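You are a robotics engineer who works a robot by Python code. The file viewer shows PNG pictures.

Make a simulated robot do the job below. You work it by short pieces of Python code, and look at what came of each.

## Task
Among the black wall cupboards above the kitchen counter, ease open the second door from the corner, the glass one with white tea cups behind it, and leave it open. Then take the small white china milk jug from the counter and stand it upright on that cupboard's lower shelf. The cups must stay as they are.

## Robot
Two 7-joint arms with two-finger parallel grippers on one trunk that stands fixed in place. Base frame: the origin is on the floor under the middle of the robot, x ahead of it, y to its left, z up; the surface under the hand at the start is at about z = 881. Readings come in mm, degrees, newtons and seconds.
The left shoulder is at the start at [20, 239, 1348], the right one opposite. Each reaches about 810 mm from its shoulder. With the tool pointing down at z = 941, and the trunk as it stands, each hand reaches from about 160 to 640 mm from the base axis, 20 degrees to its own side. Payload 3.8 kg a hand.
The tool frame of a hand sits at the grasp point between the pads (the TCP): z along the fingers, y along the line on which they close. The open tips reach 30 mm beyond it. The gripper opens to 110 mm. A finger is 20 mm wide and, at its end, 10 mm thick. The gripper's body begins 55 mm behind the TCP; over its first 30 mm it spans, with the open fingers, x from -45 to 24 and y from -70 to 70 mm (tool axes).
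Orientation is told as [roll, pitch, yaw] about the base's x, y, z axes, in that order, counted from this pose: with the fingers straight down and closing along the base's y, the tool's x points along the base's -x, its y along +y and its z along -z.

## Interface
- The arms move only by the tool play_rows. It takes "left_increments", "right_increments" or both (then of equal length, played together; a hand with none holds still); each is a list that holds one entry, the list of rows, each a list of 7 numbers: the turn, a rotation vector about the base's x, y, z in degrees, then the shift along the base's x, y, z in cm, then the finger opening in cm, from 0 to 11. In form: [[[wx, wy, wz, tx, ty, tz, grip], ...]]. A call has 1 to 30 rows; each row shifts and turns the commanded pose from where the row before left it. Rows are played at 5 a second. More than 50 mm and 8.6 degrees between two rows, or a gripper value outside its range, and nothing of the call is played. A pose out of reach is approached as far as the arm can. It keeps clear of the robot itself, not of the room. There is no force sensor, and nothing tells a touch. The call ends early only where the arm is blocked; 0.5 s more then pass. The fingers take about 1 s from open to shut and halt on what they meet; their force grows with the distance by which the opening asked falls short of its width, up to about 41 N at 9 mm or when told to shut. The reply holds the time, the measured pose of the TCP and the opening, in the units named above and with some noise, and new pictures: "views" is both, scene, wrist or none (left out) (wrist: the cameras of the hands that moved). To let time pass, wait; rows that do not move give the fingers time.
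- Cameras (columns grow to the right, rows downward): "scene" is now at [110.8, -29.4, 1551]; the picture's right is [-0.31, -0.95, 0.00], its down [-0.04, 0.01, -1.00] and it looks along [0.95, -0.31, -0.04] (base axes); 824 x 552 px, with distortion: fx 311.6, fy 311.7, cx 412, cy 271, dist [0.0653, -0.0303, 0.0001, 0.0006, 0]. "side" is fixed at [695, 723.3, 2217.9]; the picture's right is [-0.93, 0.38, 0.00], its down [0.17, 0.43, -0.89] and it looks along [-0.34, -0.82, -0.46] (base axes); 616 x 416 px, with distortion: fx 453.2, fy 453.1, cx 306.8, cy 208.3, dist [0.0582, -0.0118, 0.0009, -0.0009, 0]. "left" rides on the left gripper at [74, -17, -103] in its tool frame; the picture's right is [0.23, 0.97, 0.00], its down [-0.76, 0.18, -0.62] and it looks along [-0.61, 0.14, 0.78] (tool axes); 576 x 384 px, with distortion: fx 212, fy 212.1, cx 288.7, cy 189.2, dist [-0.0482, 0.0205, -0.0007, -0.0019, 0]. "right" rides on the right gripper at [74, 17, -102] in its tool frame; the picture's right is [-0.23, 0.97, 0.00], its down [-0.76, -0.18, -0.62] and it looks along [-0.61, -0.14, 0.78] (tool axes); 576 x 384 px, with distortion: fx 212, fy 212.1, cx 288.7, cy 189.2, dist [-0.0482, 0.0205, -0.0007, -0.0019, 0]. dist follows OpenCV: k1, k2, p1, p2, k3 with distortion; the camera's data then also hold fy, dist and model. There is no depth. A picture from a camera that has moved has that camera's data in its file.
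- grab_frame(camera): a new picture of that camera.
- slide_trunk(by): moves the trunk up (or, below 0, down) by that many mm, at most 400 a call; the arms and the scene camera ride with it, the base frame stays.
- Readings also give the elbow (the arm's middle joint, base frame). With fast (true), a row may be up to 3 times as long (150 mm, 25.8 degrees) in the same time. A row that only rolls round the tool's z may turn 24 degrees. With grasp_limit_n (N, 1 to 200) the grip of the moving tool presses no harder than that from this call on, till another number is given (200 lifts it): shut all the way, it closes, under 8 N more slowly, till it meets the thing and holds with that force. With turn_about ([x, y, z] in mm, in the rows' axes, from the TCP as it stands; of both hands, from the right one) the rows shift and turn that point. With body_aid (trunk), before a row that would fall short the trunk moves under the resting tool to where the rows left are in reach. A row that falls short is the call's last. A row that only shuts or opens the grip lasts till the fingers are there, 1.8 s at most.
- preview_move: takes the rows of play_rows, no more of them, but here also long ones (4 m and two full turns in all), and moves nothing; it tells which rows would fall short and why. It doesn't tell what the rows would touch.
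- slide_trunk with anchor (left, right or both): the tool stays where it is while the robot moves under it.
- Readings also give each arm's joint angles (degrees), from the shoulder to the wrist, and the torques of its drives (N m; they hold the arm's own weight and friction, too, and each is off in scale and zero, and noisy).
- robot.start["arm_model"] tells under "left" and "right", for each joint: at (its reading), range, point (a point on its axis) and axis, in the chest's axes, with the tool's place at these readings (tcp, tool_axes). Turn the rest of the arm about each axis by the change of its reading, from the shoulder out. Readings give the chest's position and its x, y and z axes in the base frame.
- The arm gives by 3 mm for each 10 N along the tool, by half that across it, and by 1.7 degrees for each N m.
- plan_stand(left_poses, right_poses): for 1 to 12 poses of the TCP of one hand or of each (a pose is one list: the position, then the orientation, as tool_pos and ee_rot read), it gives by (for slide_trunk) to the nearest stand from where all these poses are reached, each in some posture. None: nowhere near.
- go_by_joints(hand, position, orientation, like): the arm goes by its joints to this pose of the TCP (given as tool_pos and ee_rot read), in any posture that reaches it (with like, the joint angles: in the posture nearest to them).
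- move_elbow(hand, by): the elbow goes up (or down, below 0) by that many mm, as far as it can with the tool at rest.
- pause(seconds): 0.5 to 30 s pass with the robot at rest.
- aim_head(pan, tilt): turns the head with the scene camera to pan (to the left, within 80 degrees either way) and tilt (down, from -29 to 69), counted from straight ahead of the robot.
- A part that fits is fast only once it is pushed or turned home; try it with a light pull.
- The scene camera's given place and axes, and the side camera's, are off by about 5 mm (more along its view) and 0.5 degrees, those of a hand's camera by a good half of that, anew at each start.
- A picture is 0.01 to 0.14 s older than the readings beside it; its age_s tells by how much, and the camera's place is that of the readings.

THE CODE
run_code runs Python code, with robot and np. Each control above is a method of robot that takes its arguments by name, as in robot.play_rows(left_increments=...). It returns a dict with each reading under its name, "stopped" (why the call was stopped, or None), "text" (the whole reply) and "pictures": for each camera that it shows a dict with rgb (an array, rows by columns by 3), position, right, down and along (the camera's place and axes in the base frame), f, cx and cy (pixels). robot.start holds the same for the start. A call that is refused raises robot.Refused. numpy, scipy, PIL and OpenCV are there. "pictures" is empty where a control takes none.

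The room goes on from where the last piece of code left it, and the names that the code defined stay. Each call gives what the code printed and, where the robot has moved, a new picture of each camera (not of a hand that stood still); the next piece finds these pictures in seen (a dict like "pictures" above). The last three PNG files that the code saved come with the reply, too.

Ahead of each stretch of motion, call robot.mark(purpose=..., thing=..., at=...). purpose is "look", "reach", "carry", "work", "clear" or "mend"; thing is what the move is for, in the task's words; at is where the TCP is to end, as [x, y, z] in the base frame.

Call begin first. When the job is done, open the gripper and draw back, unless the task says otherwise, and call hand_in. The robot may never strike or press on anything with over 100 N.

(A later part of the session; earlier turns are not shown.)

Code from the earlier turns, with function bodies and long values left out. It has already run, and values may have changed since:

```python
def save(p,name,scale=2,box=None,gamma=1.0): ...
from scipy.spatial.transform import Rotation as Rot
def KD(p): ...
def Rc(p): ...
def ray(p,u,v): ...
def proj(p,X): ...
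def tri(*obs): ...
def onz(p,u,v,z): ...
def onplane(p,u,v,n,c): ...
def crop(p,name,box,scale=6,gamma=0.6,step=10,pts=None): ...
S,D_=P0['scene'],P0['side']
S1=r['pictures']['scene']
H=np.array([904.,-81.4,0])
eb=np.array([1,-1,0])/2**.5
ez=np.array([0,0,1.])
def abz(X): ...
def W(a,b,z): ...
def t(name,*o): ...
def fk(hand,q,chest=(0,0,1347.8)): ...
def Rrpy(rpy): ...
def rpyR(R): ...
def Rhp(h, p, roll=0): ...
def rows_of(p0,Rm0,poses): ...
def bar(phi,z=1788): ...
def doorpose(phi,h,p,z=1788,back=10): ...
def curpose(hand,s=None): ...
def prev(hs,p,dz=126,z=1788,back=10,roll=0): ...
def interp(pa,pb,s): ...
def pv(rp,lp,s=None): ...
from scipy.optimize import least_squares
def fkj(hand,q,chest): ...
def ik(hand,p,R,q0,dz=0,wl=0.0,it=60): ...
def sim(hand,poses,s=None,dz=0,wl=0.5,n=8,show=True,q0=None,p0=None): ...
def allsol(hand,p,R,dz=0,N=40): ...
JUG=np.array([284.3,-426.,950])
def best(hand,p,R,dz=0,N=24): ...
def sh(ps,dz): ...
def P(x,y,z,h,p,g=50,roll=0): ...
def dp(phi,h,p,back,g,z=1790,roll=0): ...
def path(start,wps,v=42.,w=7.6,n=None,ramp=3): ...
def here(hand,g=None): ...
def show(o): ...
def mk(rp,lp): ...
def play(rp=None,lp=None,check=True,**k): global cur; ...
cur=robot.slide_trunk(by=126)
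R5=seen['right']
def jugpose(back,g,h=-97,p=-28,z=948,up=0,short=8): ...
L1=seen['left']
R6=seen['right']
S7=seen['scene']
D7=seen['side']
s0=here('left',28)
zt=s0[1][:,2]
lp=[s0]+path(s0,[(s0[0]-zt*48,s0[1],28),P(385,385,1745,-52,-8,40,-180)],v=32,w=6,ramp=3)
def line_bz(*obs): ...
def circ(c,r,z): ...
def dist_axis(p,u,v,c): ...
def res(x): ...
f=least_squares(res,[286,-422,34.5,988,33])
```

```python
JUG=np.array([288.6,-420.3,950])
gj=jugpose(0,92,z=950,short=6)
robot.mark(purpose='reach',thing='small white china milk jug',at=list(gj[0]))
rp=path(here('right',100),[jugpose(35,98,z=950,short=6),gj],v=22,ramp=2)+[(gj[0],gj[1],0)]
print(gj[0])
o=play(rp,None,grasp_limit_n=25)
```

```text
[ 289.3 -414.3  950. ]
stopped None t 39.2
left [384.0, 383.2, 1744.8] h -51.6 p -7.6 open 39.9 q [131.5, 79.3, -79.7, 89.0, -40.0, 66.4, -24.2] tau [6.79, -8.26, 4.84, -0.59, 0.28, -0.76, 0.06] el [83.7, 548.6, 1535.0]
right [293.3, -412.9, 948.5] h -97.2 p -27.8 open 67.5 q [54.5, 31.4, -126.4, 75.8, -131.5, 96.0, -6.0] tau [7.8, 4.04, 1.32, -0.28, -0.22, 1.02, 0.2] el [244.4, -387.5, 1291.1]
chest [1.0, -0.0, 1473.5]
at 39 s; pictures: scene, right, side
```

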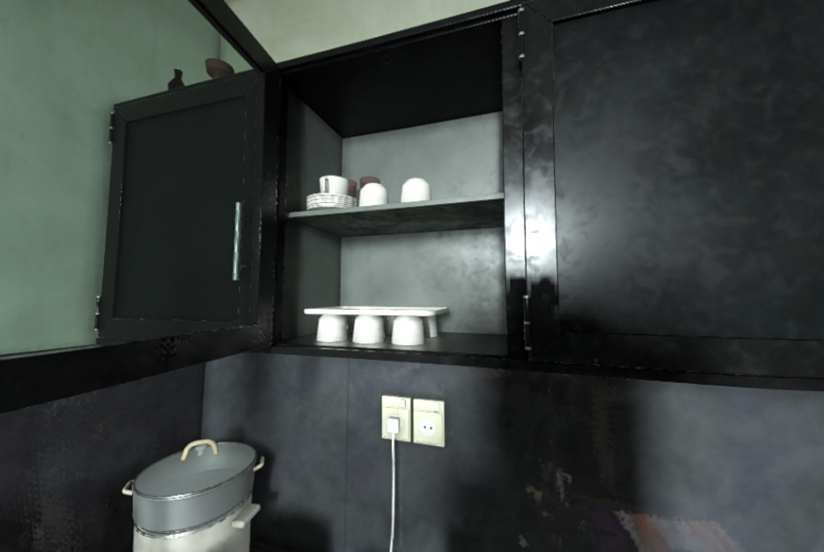

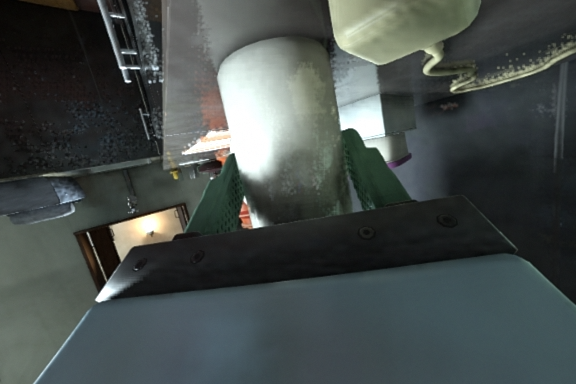

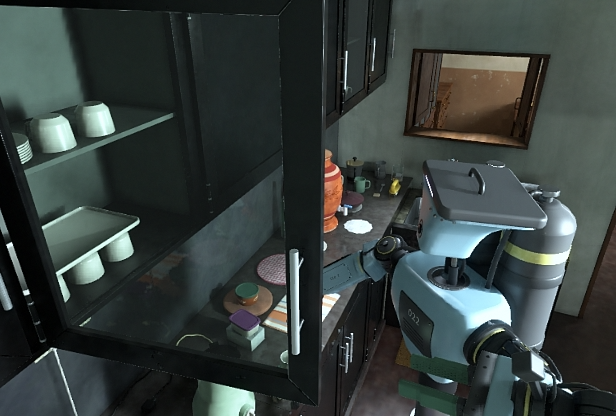

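```python
R8=seen['right'];pg,Rg=curpose('right')
Jc=pg+6*np.array([np.cos(np.radians(-97.2)),np.sin(np.radians(-97.2)),0])
crop(R8,'a.png',(190,10,400,240),5,gamma=0.8,pts=proj(R8,np.vstack([circ(Jc,33,882.5),circ(Jc,34,915),circ(Jc,34,960)])))
def turn(h): return Rot.from_euler('z',h+97.2,degrees=True).as_matrix()@Rg
def C(p,h,g=0): return (np.array(p,float),turn(h),g)
ppre=C(W(453,-60,1664),-47)
wps=[C(pg+[1,0,60],-96),C([345,-425,1200],-72),C([425,-395,1440],-50),C([495,-352,1620],-47),ppre]
rp=path(here('right',0),wps,v=40,w=6,ramp=4)
print(len(rp))
for p in rp: print(np.round(p[0]),np.round(abz(p[0])))
rest=[C(W(453,104,1655),-47),C(W(453,104,1638),-47)]
print(robot.preview_move(**mk(rp+rest,None))['text'])
sim('right',rp[2::3]+rest,dz=126,n=3)
```

```text
23
[ 293. -413.  958.] [ 666. -198.  958.]
[ 293. -413.  978.] [ 666. -198.  978.]
[ 294. -413. 1007.] [ 666. -197. 1007.]
[ 299. -414. 1046.] [ 663. -192. 1046.]
[ 307. -417. 1084.] [ 660. -185. 1084.]
[ 318. -420. 1121.] [ 654. -175. 1121.]
[ 330. -423. 1158.] [ 647. -165. 1158.]
[ 343. -425. 1195.] [ 640. -154. 1195.]
[ 356. -425. 1231.] [ 630. -144. 1231.]
[ 370. -424. 1268.] [ 620. -135. 1268.]
[ 383. -421. 1304.] [ 609. -128. 1304.]
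[ 395. -417. 1341.] [ 597. -123. 1341.]
[ 407. -410. 1378.] [ 584. -119. 1378.]
[ 418. -402. 1414.] [ 570. -117. 1414.]
[ 428. -392. 1451.] [ 556. -117. 1451.]
[ 437. -381. 1487.] [ 542. -119. 1487.]
[ 447. -370. 1523.] [ 527. -119. 1523.]
[ 459. -360. 1559.] [ 512. -117. 1559.]
[ 476. -354. 1593.] [ 495. -110. 1593.]
[ 499. -352. 1624.] [ 478.  -95. 1624.]
[ 519. -355. 1645.] [ 465.  -78. 1645.]
[ 534. -358. 1658.] [ 457.  -66. 1658.]
[ 541. -359. 1664.] [ 453.  -60. 1664.]
every row is in reach
[ 294. -413. 1007.] q [  62.   38. -127.   91. -131.  103.   -4.] err 0 el [ 249. -418. 1332.] wr [ 312. -246. 1096.]
[ 318. -420. 1121.] q [  80.   48. -132.  115. -137.  111.  -12.] err 0 el [ 244. -465. 1413.] wr [ 300. -253. 1210.]
[ 356. -425. 1231.] q [ 101.   58. -138.  130. -146.  111.  -32.] err 0 el [ 208. -502. 1488.] wr [ 292. -270. 1320.]
[ 395. -417. 1341.] q [ 120.   65. -134.  136. -144.  107.  -56.] err 0 el [ 165. -522. 1533.] wr [ 301. -277. 1430.]
[ 428. -392. 1451.] q [ 132.   63. -124.  132. -132.  105.  -72.] err 0 el [ 158. -514. 1575.] wr [ 319. -264. 1539.]
[ 459. -360. 1559.] q [ 139.   53. -115.  118. -120.  105.  -83.] err 0 el [ 172. -480. 1628.] wr [ 345. -237. 1647.]
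[ 519. -355. 1645.] q [ 140.   42. -112.   95. -117.  100.  -97.] err 0 el [ 196. -434. 1663.] wr [ 405. -232. 1734.]
[ 657. -475. 1655.] q [ 125.   30. -112.   43. -118.   73. -124.] err 0 el [ 266. -377. 1633.] wr [ 543. -352. 1744.]
[ 657. -475. 1638.] q [ 125.   32. -113.   47. -120.   73. -121.] err 0 el [ 263. -388. 1627.] wr [ 543. -352. 1727.]
at 39 s; pictures: scene, side, a.png
```

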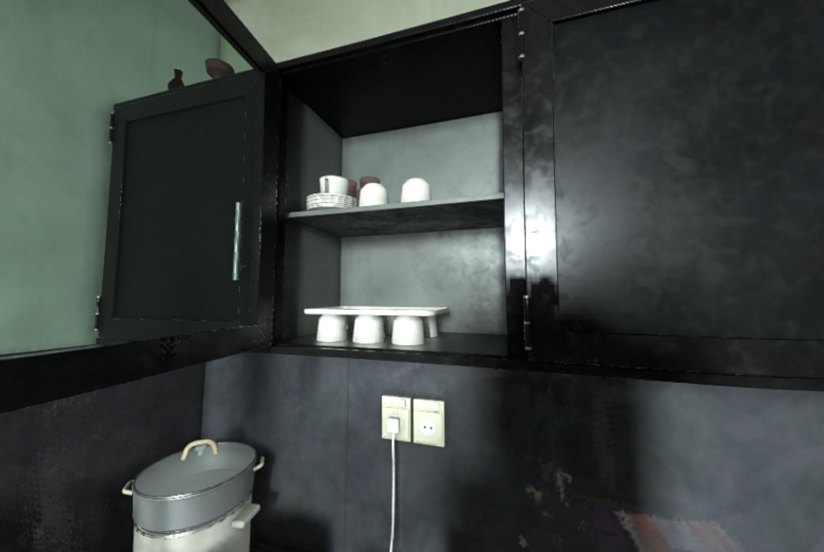

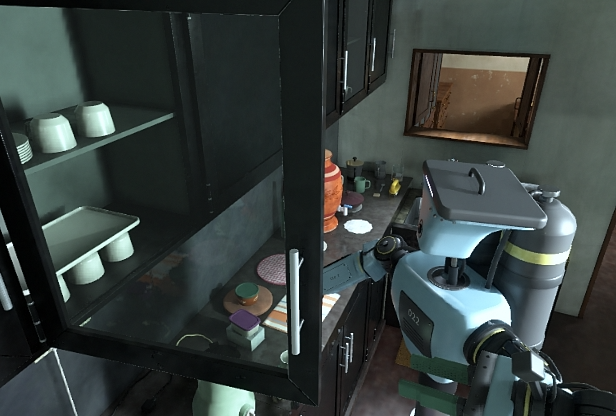

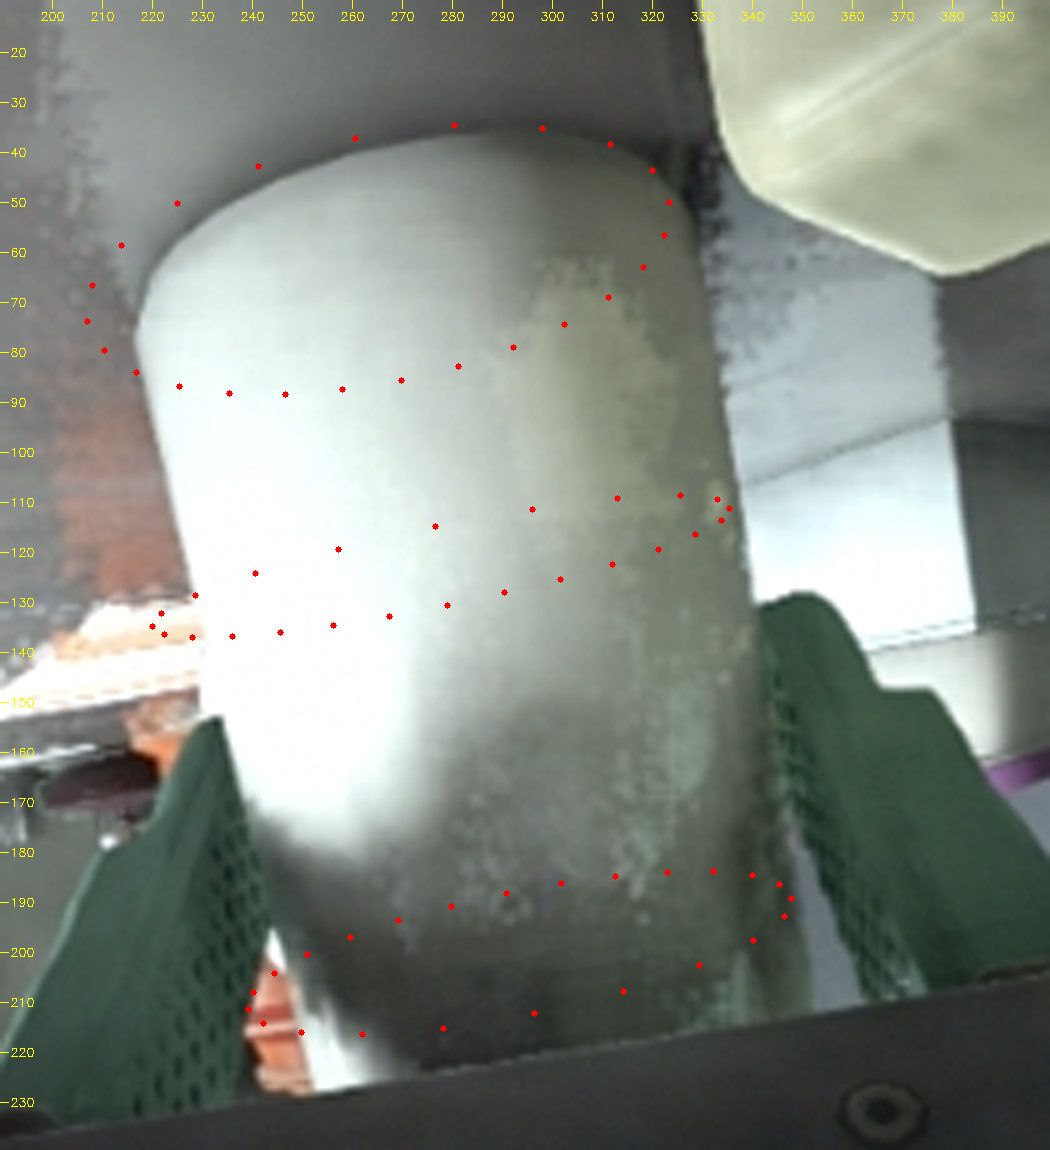

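```python
robot.mark(purpose='carry',thing='small white china milk jug',at=list(ppre[0]))
o=play(rp,None)
print(abz(cur['right_tool_pos']))
```

```text
stopped None t 44.3
left [384.6, 383.4, 1745.3] h -51.7 p -7.4 open 39.9 q [131.4, 79.4, -79.7, 89.1, -40.0, 66.4, -24.2] tau [6.45, -8.74, 4.65, -0.85, 0.34, -0.75, 0.03] el [82.3, 550.0, 1535.8]
right [540.4, -358.7, 1662.9] h -46.8 p -28.0 open 67.5 q [138.4, 39.3, -111.0, 87.0, -117.4, 97.9, -101.4] tau [10.03, -6.02, 3.87, -5.68, -1.28, -0.66, 0.19] el [205.4, -421.4, 1661.6]
chest [1.3, -0.1, 1473.7]
[ 453.2  -61.  1662.9]
at 44 s; pictures: scene, right, side
```

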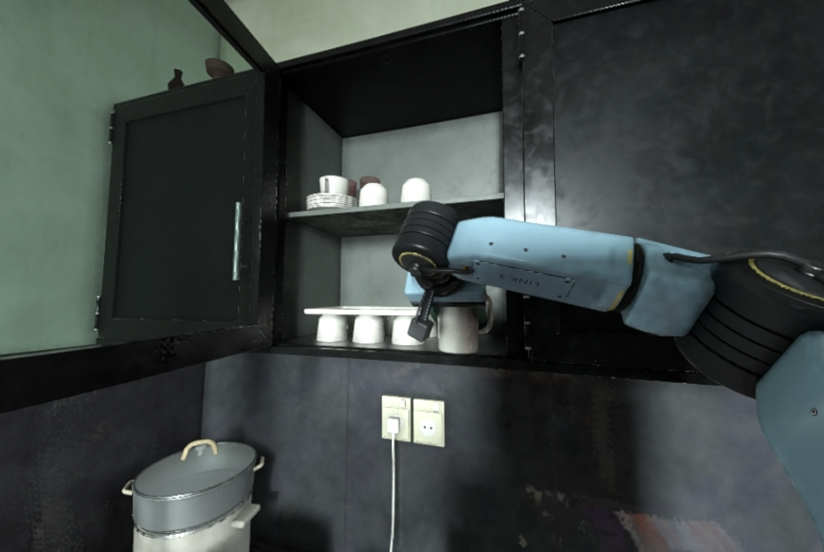

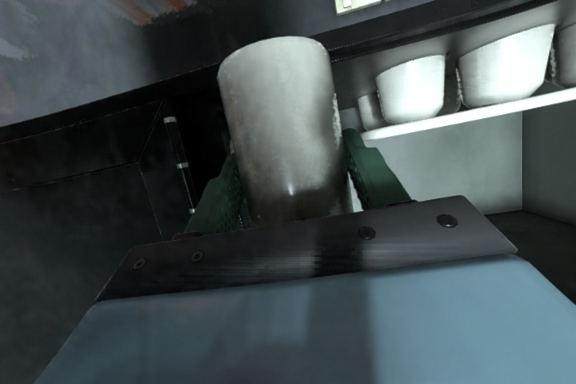

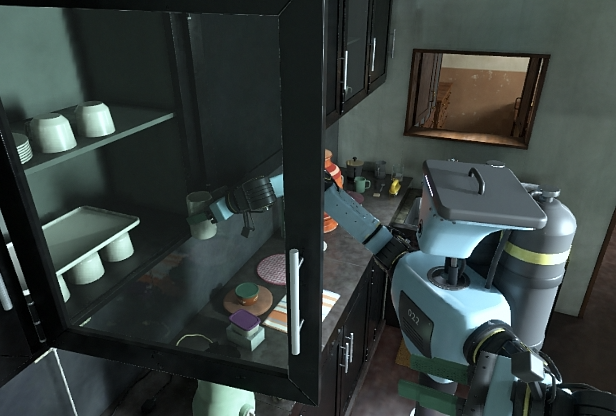

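```python
R9=seen['right'];S9=seen['scene'];D9=seen['side']
p9,Rm9=curpose('right');Jc=p9+8*np.array([np.cos(np.radians(-46.8)),np.sin(np.radians(-46.8)),0])
edge=[W(a,31,1573) for a in np.arange(250,640,30)]+[W(531,30,z) for z in np.arange(1573,1700,20)]+[W(376,b,1642) for b in (96,150,200,280)]
crop(R9,'a.png',(130,10,480,220),4,gamma=0.45,pts=proj(R9,edge))
crop(S9,'b.png',(390,260,550,375),9,gamma=0.5,pts=proj(S9,np.vstack([circ(Jc,33,p9[2]-67.5),edge])))
crop(D9,'c.png',(120,160,280,270),8,gamma=0.5,pts=proj(D9,np.vstack([circ(Jc,33,p9[2]-67.5),circ(Jc,34,p9[2]+40),edge])))
```

```text
at 44 s; pictures: a.png, b.png, c.png
```

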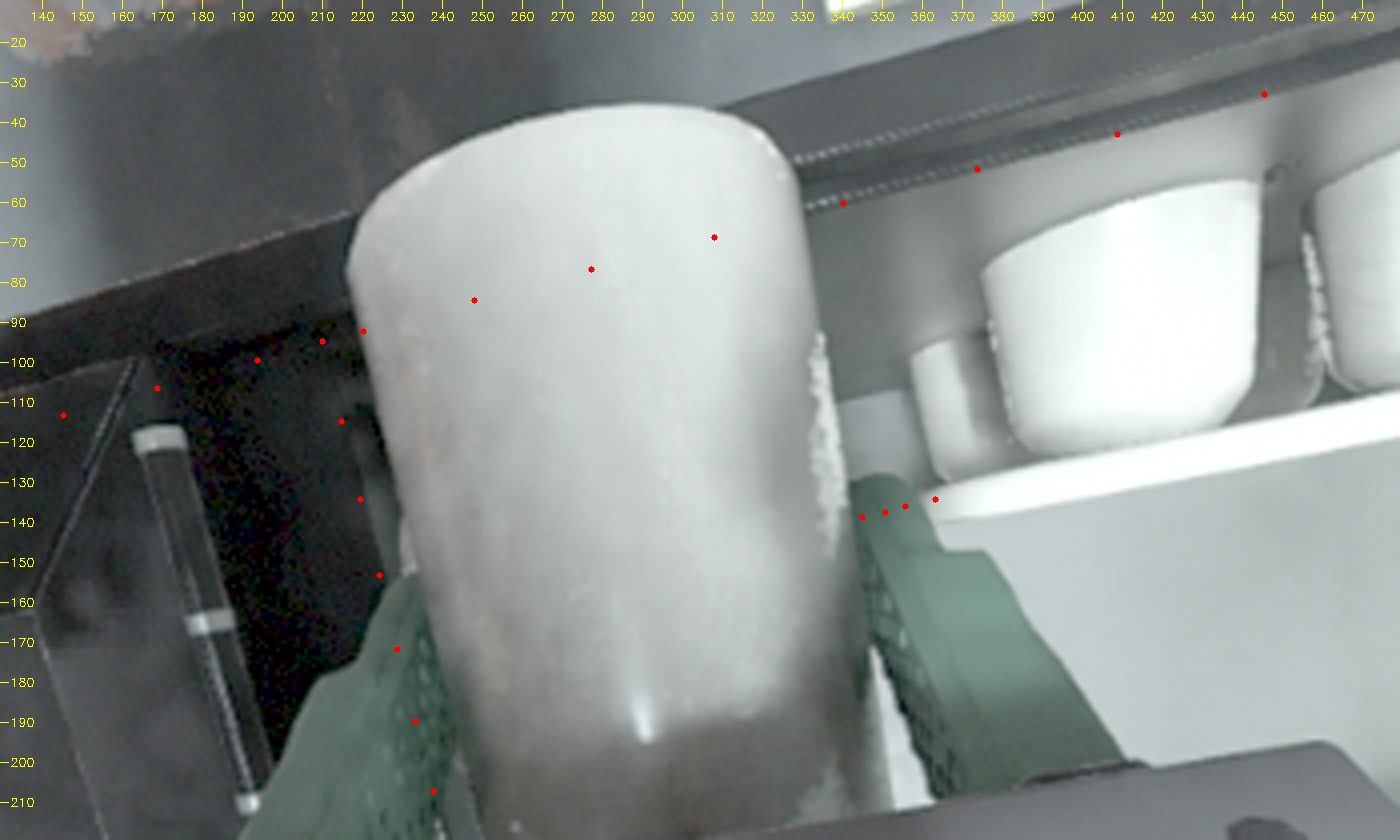

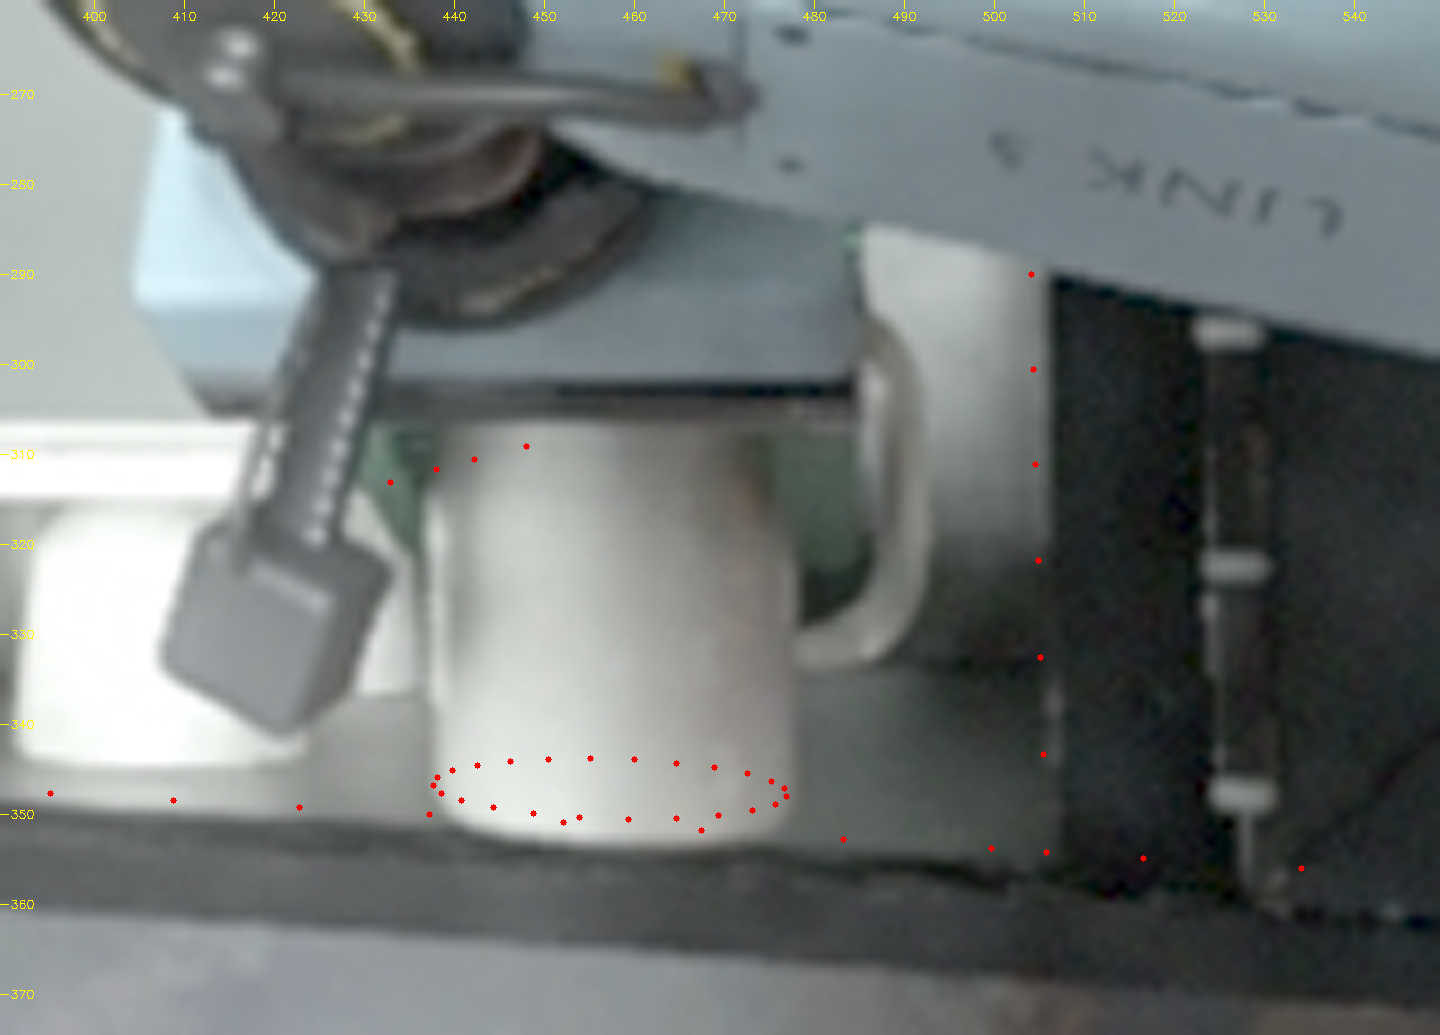

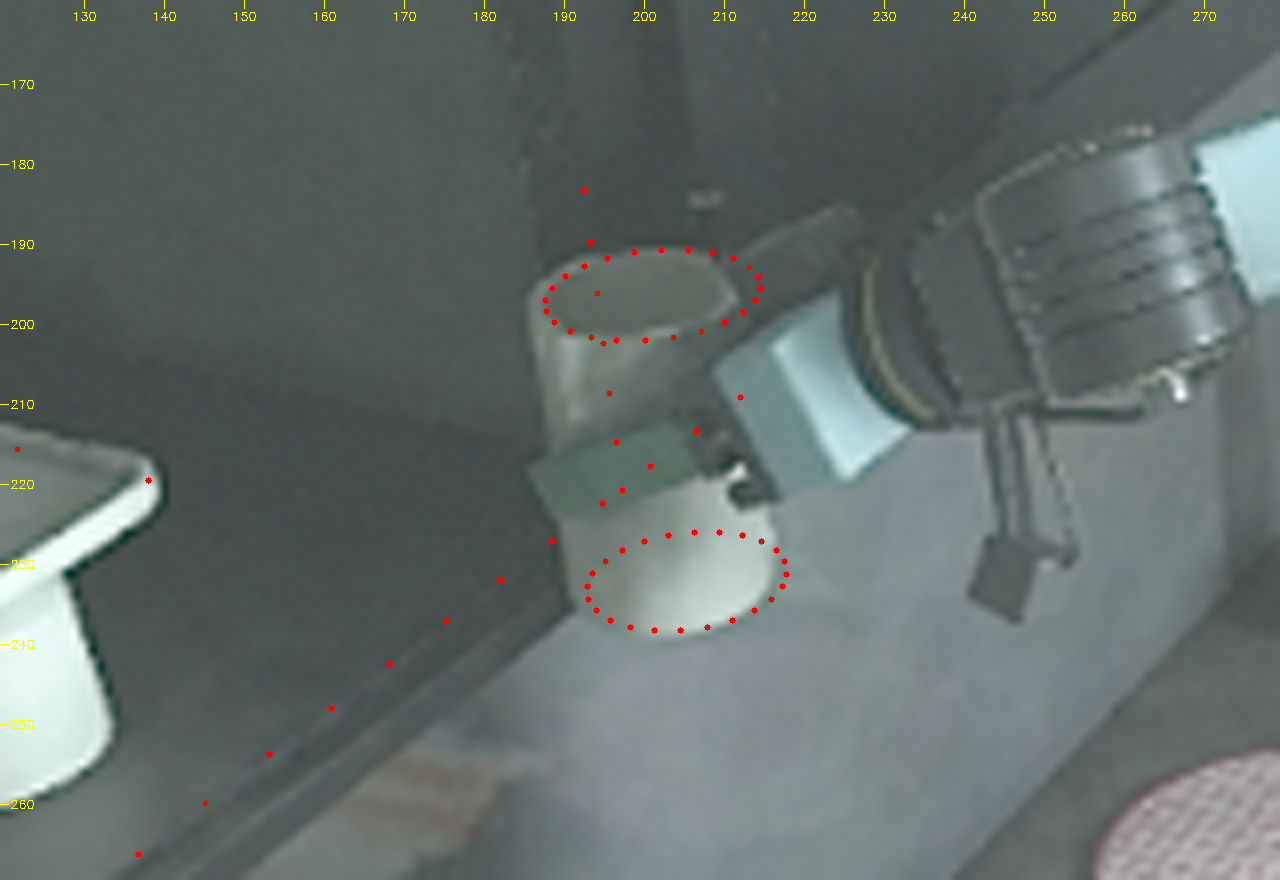

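```python
tgt=W(453,98,1640)
Rk=Rm9
def K(a,b,z): return (W(a,b,z),Rk,0)
rp=[K(453,b,z) for b,z in [(-53,1663),(-37,1663),(-15,1662.5),(9,1662),(33,1661),(55,1660),(73,1658.5),(86,1656),(94,1652.5),(97.5,1648.5),(98,1645),(98,1642.3),(98,1640)]]
robot.mark(purpose='carry',thing='small white china milk jug',at=list(tgt))
o=play(rp,None)
print(abz(cur['right_tool_pos']))
R10=robot.grab_frame(camera='right')['pictures']['right']
S10=robot.grab_frame(camera='scene')['pictures']['scene']
crop(R10,'a.png',(150,0,450,200),4,gamma=0.55)
crop(S10,'b.png',(390,260,550,375),9,gamma=0.5)
```

```text
stopped None t 47.2
left [383.5, 382.8, 1745.7] h -51.7 p -7.4 open 39.9 q [131.4, 79.4, -79.7, 89.1, -40.0, 66.3, -24.3] tau [6.35, -7.93, 4.82, -0.74, 0.3, -0.79, 0.05] el [82.3, 550.0, 1535.8]
right [651.5, -472.7, 1644.8] h -46.6 p -27.5 open 67.5 q [125.4, 33.1, -112.0, 49.5, -120.4, 74.6, -120.3] tau [8.08, -5.78, 2.04, -2.28, 0.3, 0.04, 0.23] el [259.8, -393.0, 1630.3]
chest [0.6, -0.0, 1473.8]
[ 455.2   98.1 1644.8]
at 47 s; pictures: scene, right, side, a.png, b.png
```

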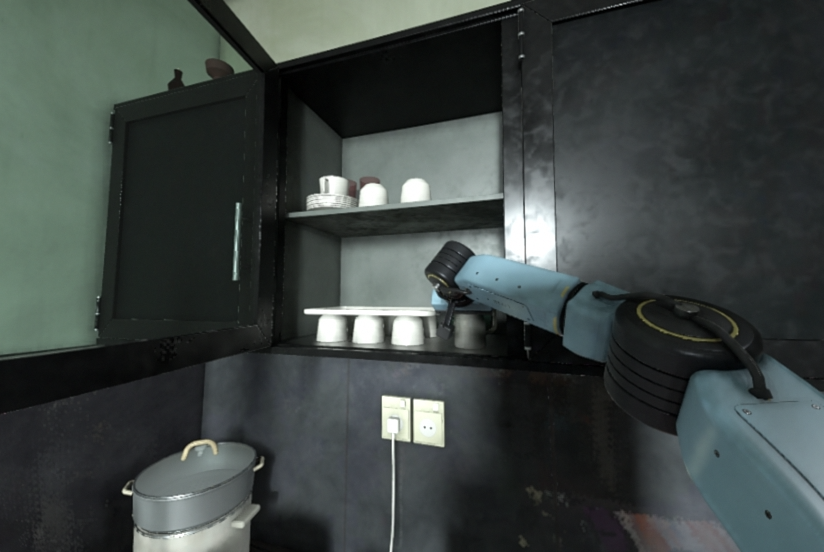

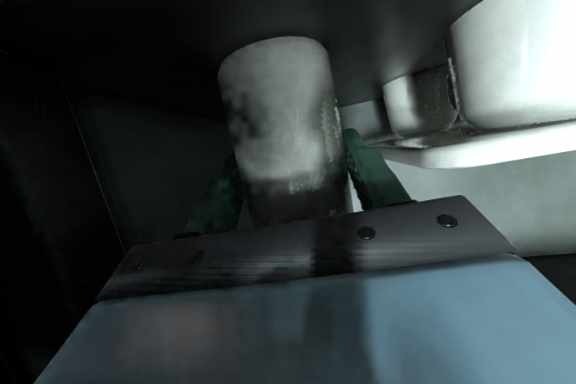

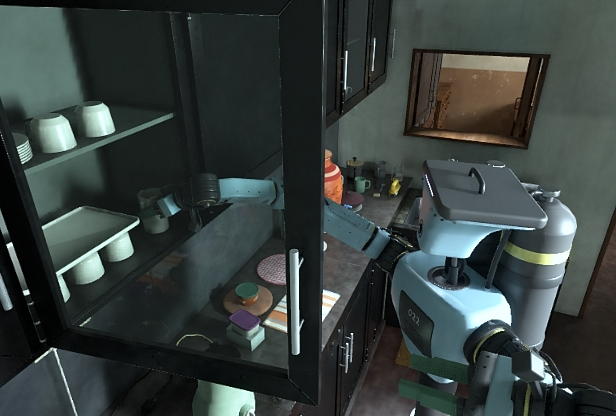

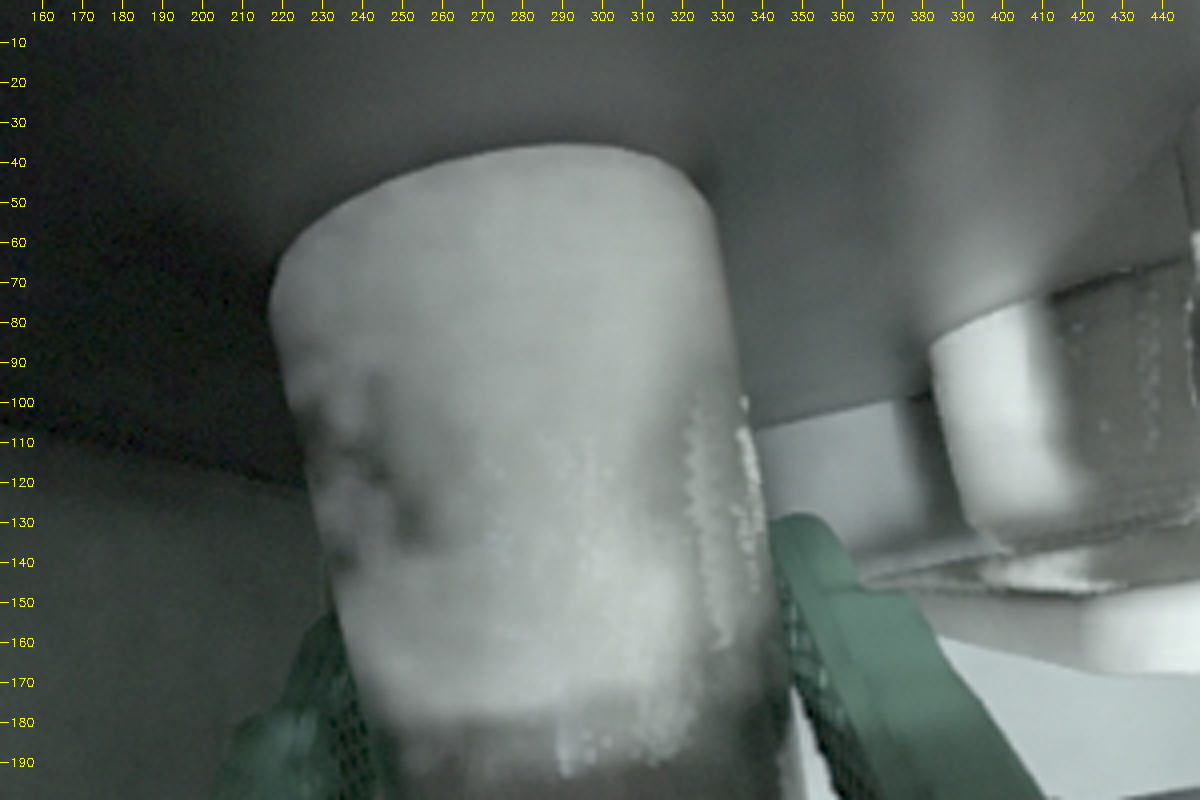

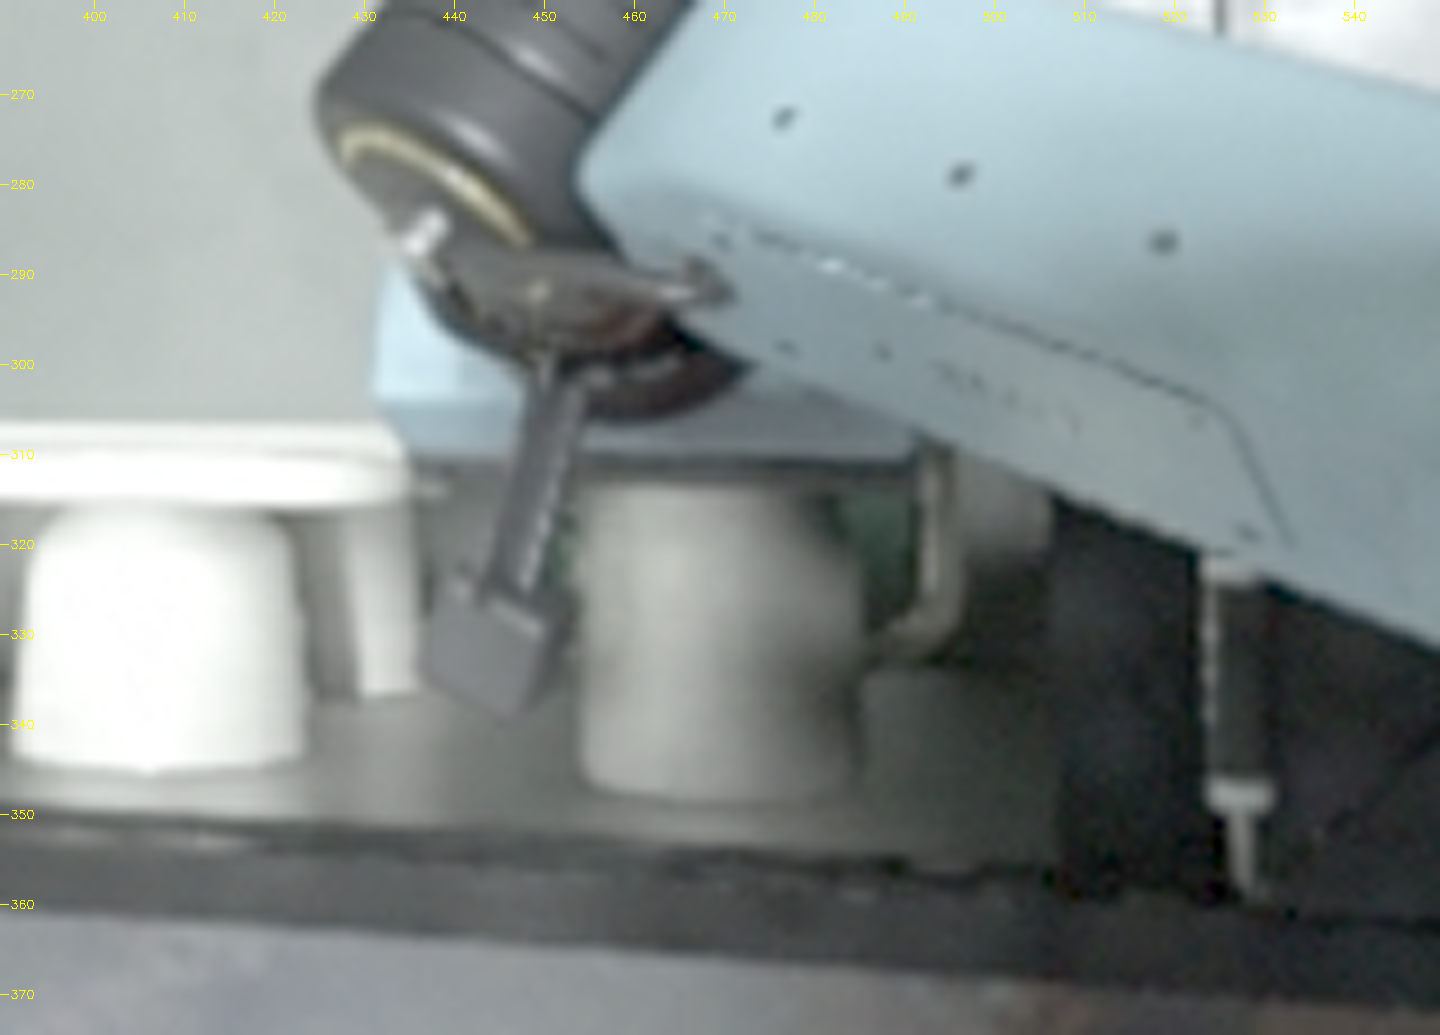

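```python
pc,Rk=curpose('right');hd=np.array([np.cos(np.radians(-46.6)),np.sin(np.radians(-46.6)),0])
s0=(pc+ez*3,Rk,86)
rp=[(pc+ez*1.5,Rk,86),s0]
rp+=path(s0,[(pc-hd*60+ez*14,Rk,86),(pc-hd*150+ez*18,Rk,88),(np.array([455,-360,1625.]),Rhp(-42,-28),100),(np.array([415,-395,1540.]),Rhp(-38,-30),110)],v=32,w=6,ramp=4)
for p in rp: print(np.round(abz(p[0])),round(p[2]))
robot.mark(purpose='clear',thing='small white china milk jug',at=list(rp[-1][0]))
o=play(rp,None)
```

```text
[ 455.   98. 1646.] 86
[ 455.   98. 1648.] 86
[ 455.   91. 1649.] 86
[ 455.   76. 1652.] 86
[ 455.   54. 1656.] 86
[ 452.   25. 1661.] 86
[ 448.   -5. 1664.] 87
[ 448.  -34. 1664.] 88
[ 455.  -63. 1661.] 89
[ 471.  -87. 1654.] 93
[ 492. -106. 1643.] 96
[ 513. -120. 1627.] 100
[ 532. -127. 1605.] 103
[ 548. -128. 1580.] 106
[ 558. -126. 1560.] 108
[ 564. -125. 1547.] 109
[ 568. -124. 1540.] 110
stopped None t 50.9
left [383.9, 382.8, 1745.6] h -51.7 p -7.4 open 39.9 q [131.5, 79.3, -79.6, 88.9, -40.0, 66.4, -24.2] tau [6.8, -7.6, 4.64, -0.56, 0.26, -0.8, 0.05] el [85.8, 551.1, 1530.0]
right [415.4, -394.3, 1535.5] h -38.5 p -29.9 open 108.9 q [142.3, 69.1, -114.6, 130.5, -121.4, 100.9, -93.2] tau [5.77, -9.14, 3.75, -4.03, -0.92, -0.17, 0.2] el [113.1, -529.4, 1573.3]
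chest [1.0, -0.1, 1473.0]
at 51 s; pictures: scene, right, side
```

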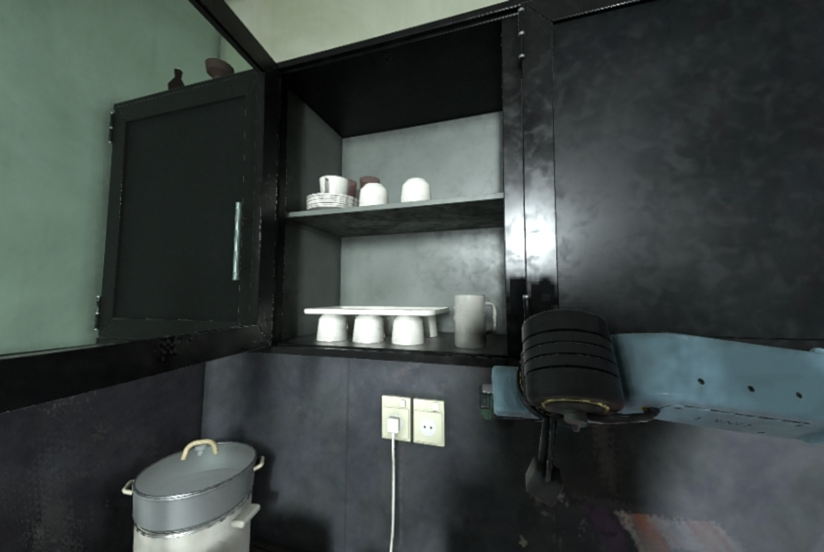

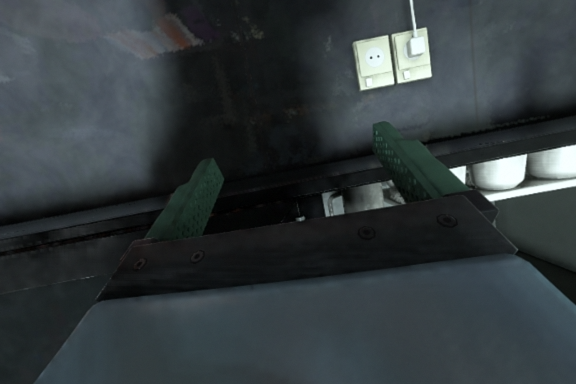

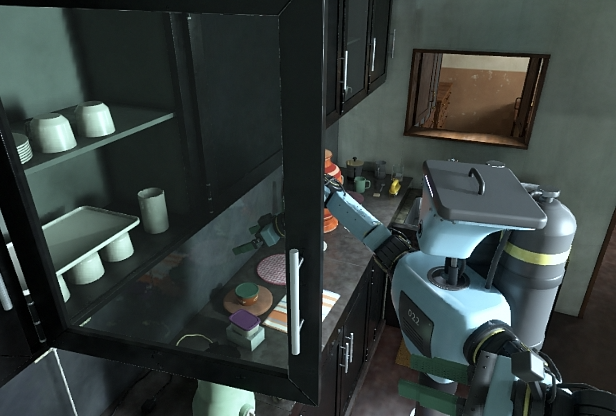

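```python
Sf=seen['scene'];Df=seen['side']
def pair(a,b,box,name,s):
    im=np.hstack([x['rgb'][box[1]:box[3],box[0]:box[2]] for x in (a,b)])
    save(im,name,s,gamma=0.6)
pair(S7,Sf,(280,160,540,370),'a.png',3)
pair(D_,Df,(0,80,200,320),'b.png',3.5)
t('jug rim',(Sf,470,295.5),(Df,151,192.5));t('jug foot',(Sf,470,345.5),(Df,156.5,228))
print('door angle',[round(222-np.degrees(np.arctan2(*(onz(Df,u,v,z)-H)[[1,0]])),1) for u,v,z in ((293.5,252,1898),(296,352,1720))])
```

```text
jug rim [ 661.4 -485.6 1681.2] [ 457.4  114.2 1681.2] [0.2, 0.2]
jug foot [ 663.2 -484.3 1570.7] [ 455.2  114.6 1570.7] [0.4, 0.4]
door angle [np.float64(83.8), np.float64(83.1)]
at 51 s; pictures: a.png, b.png
```

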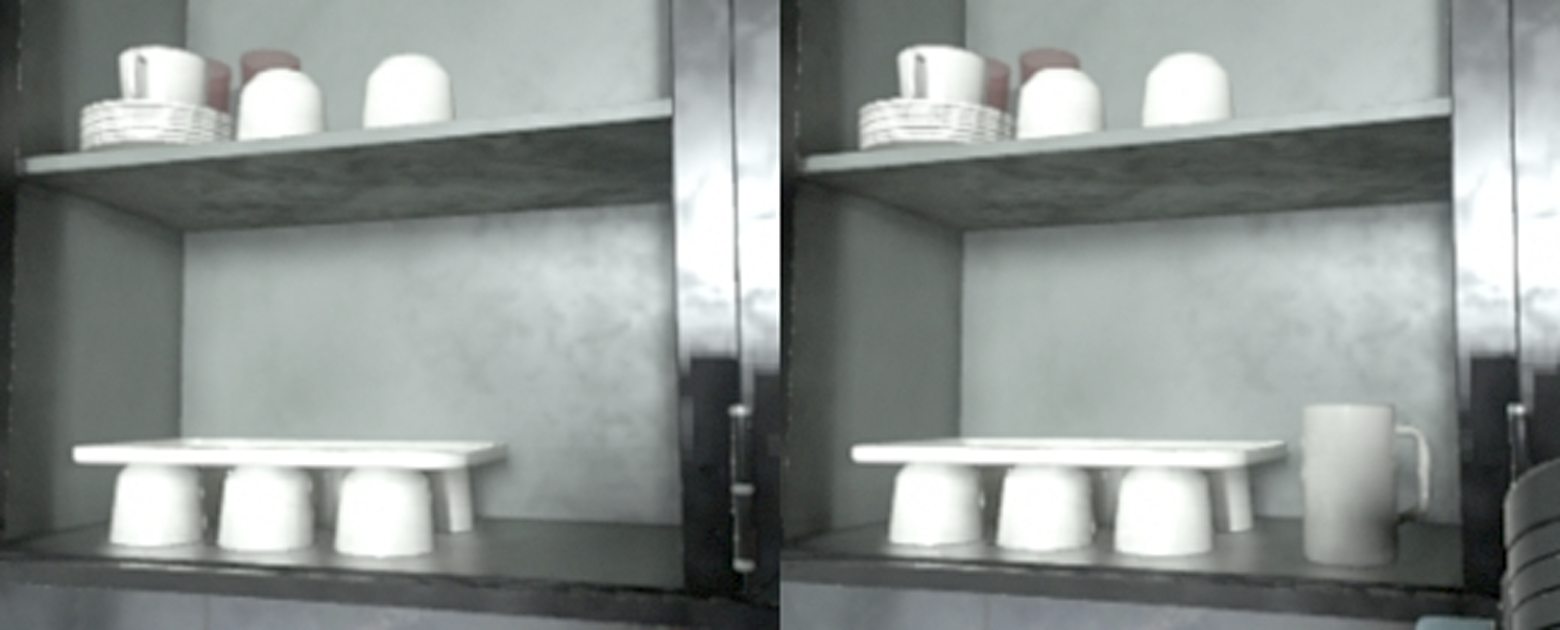

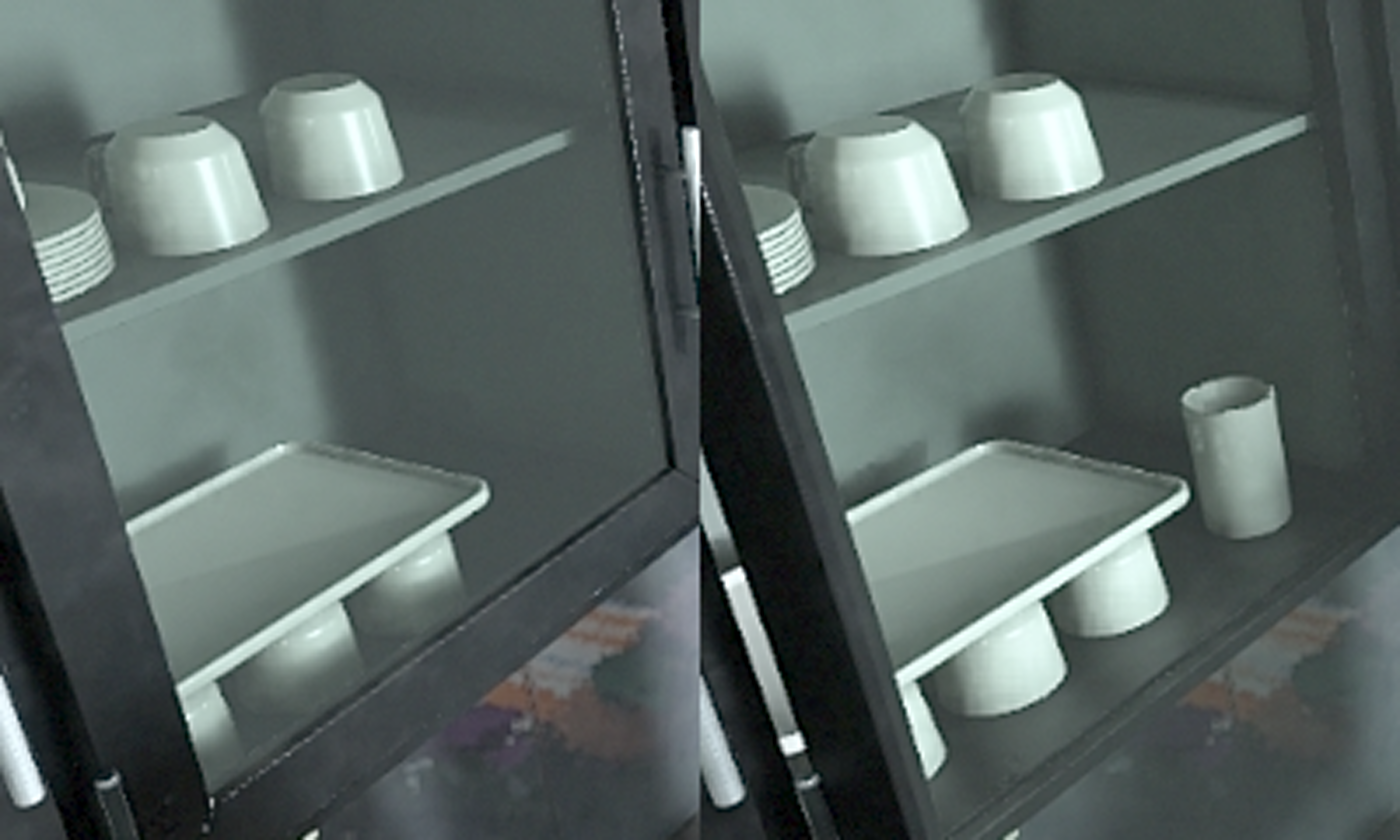

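Request:
hand_in()

```text
Handed in.
```

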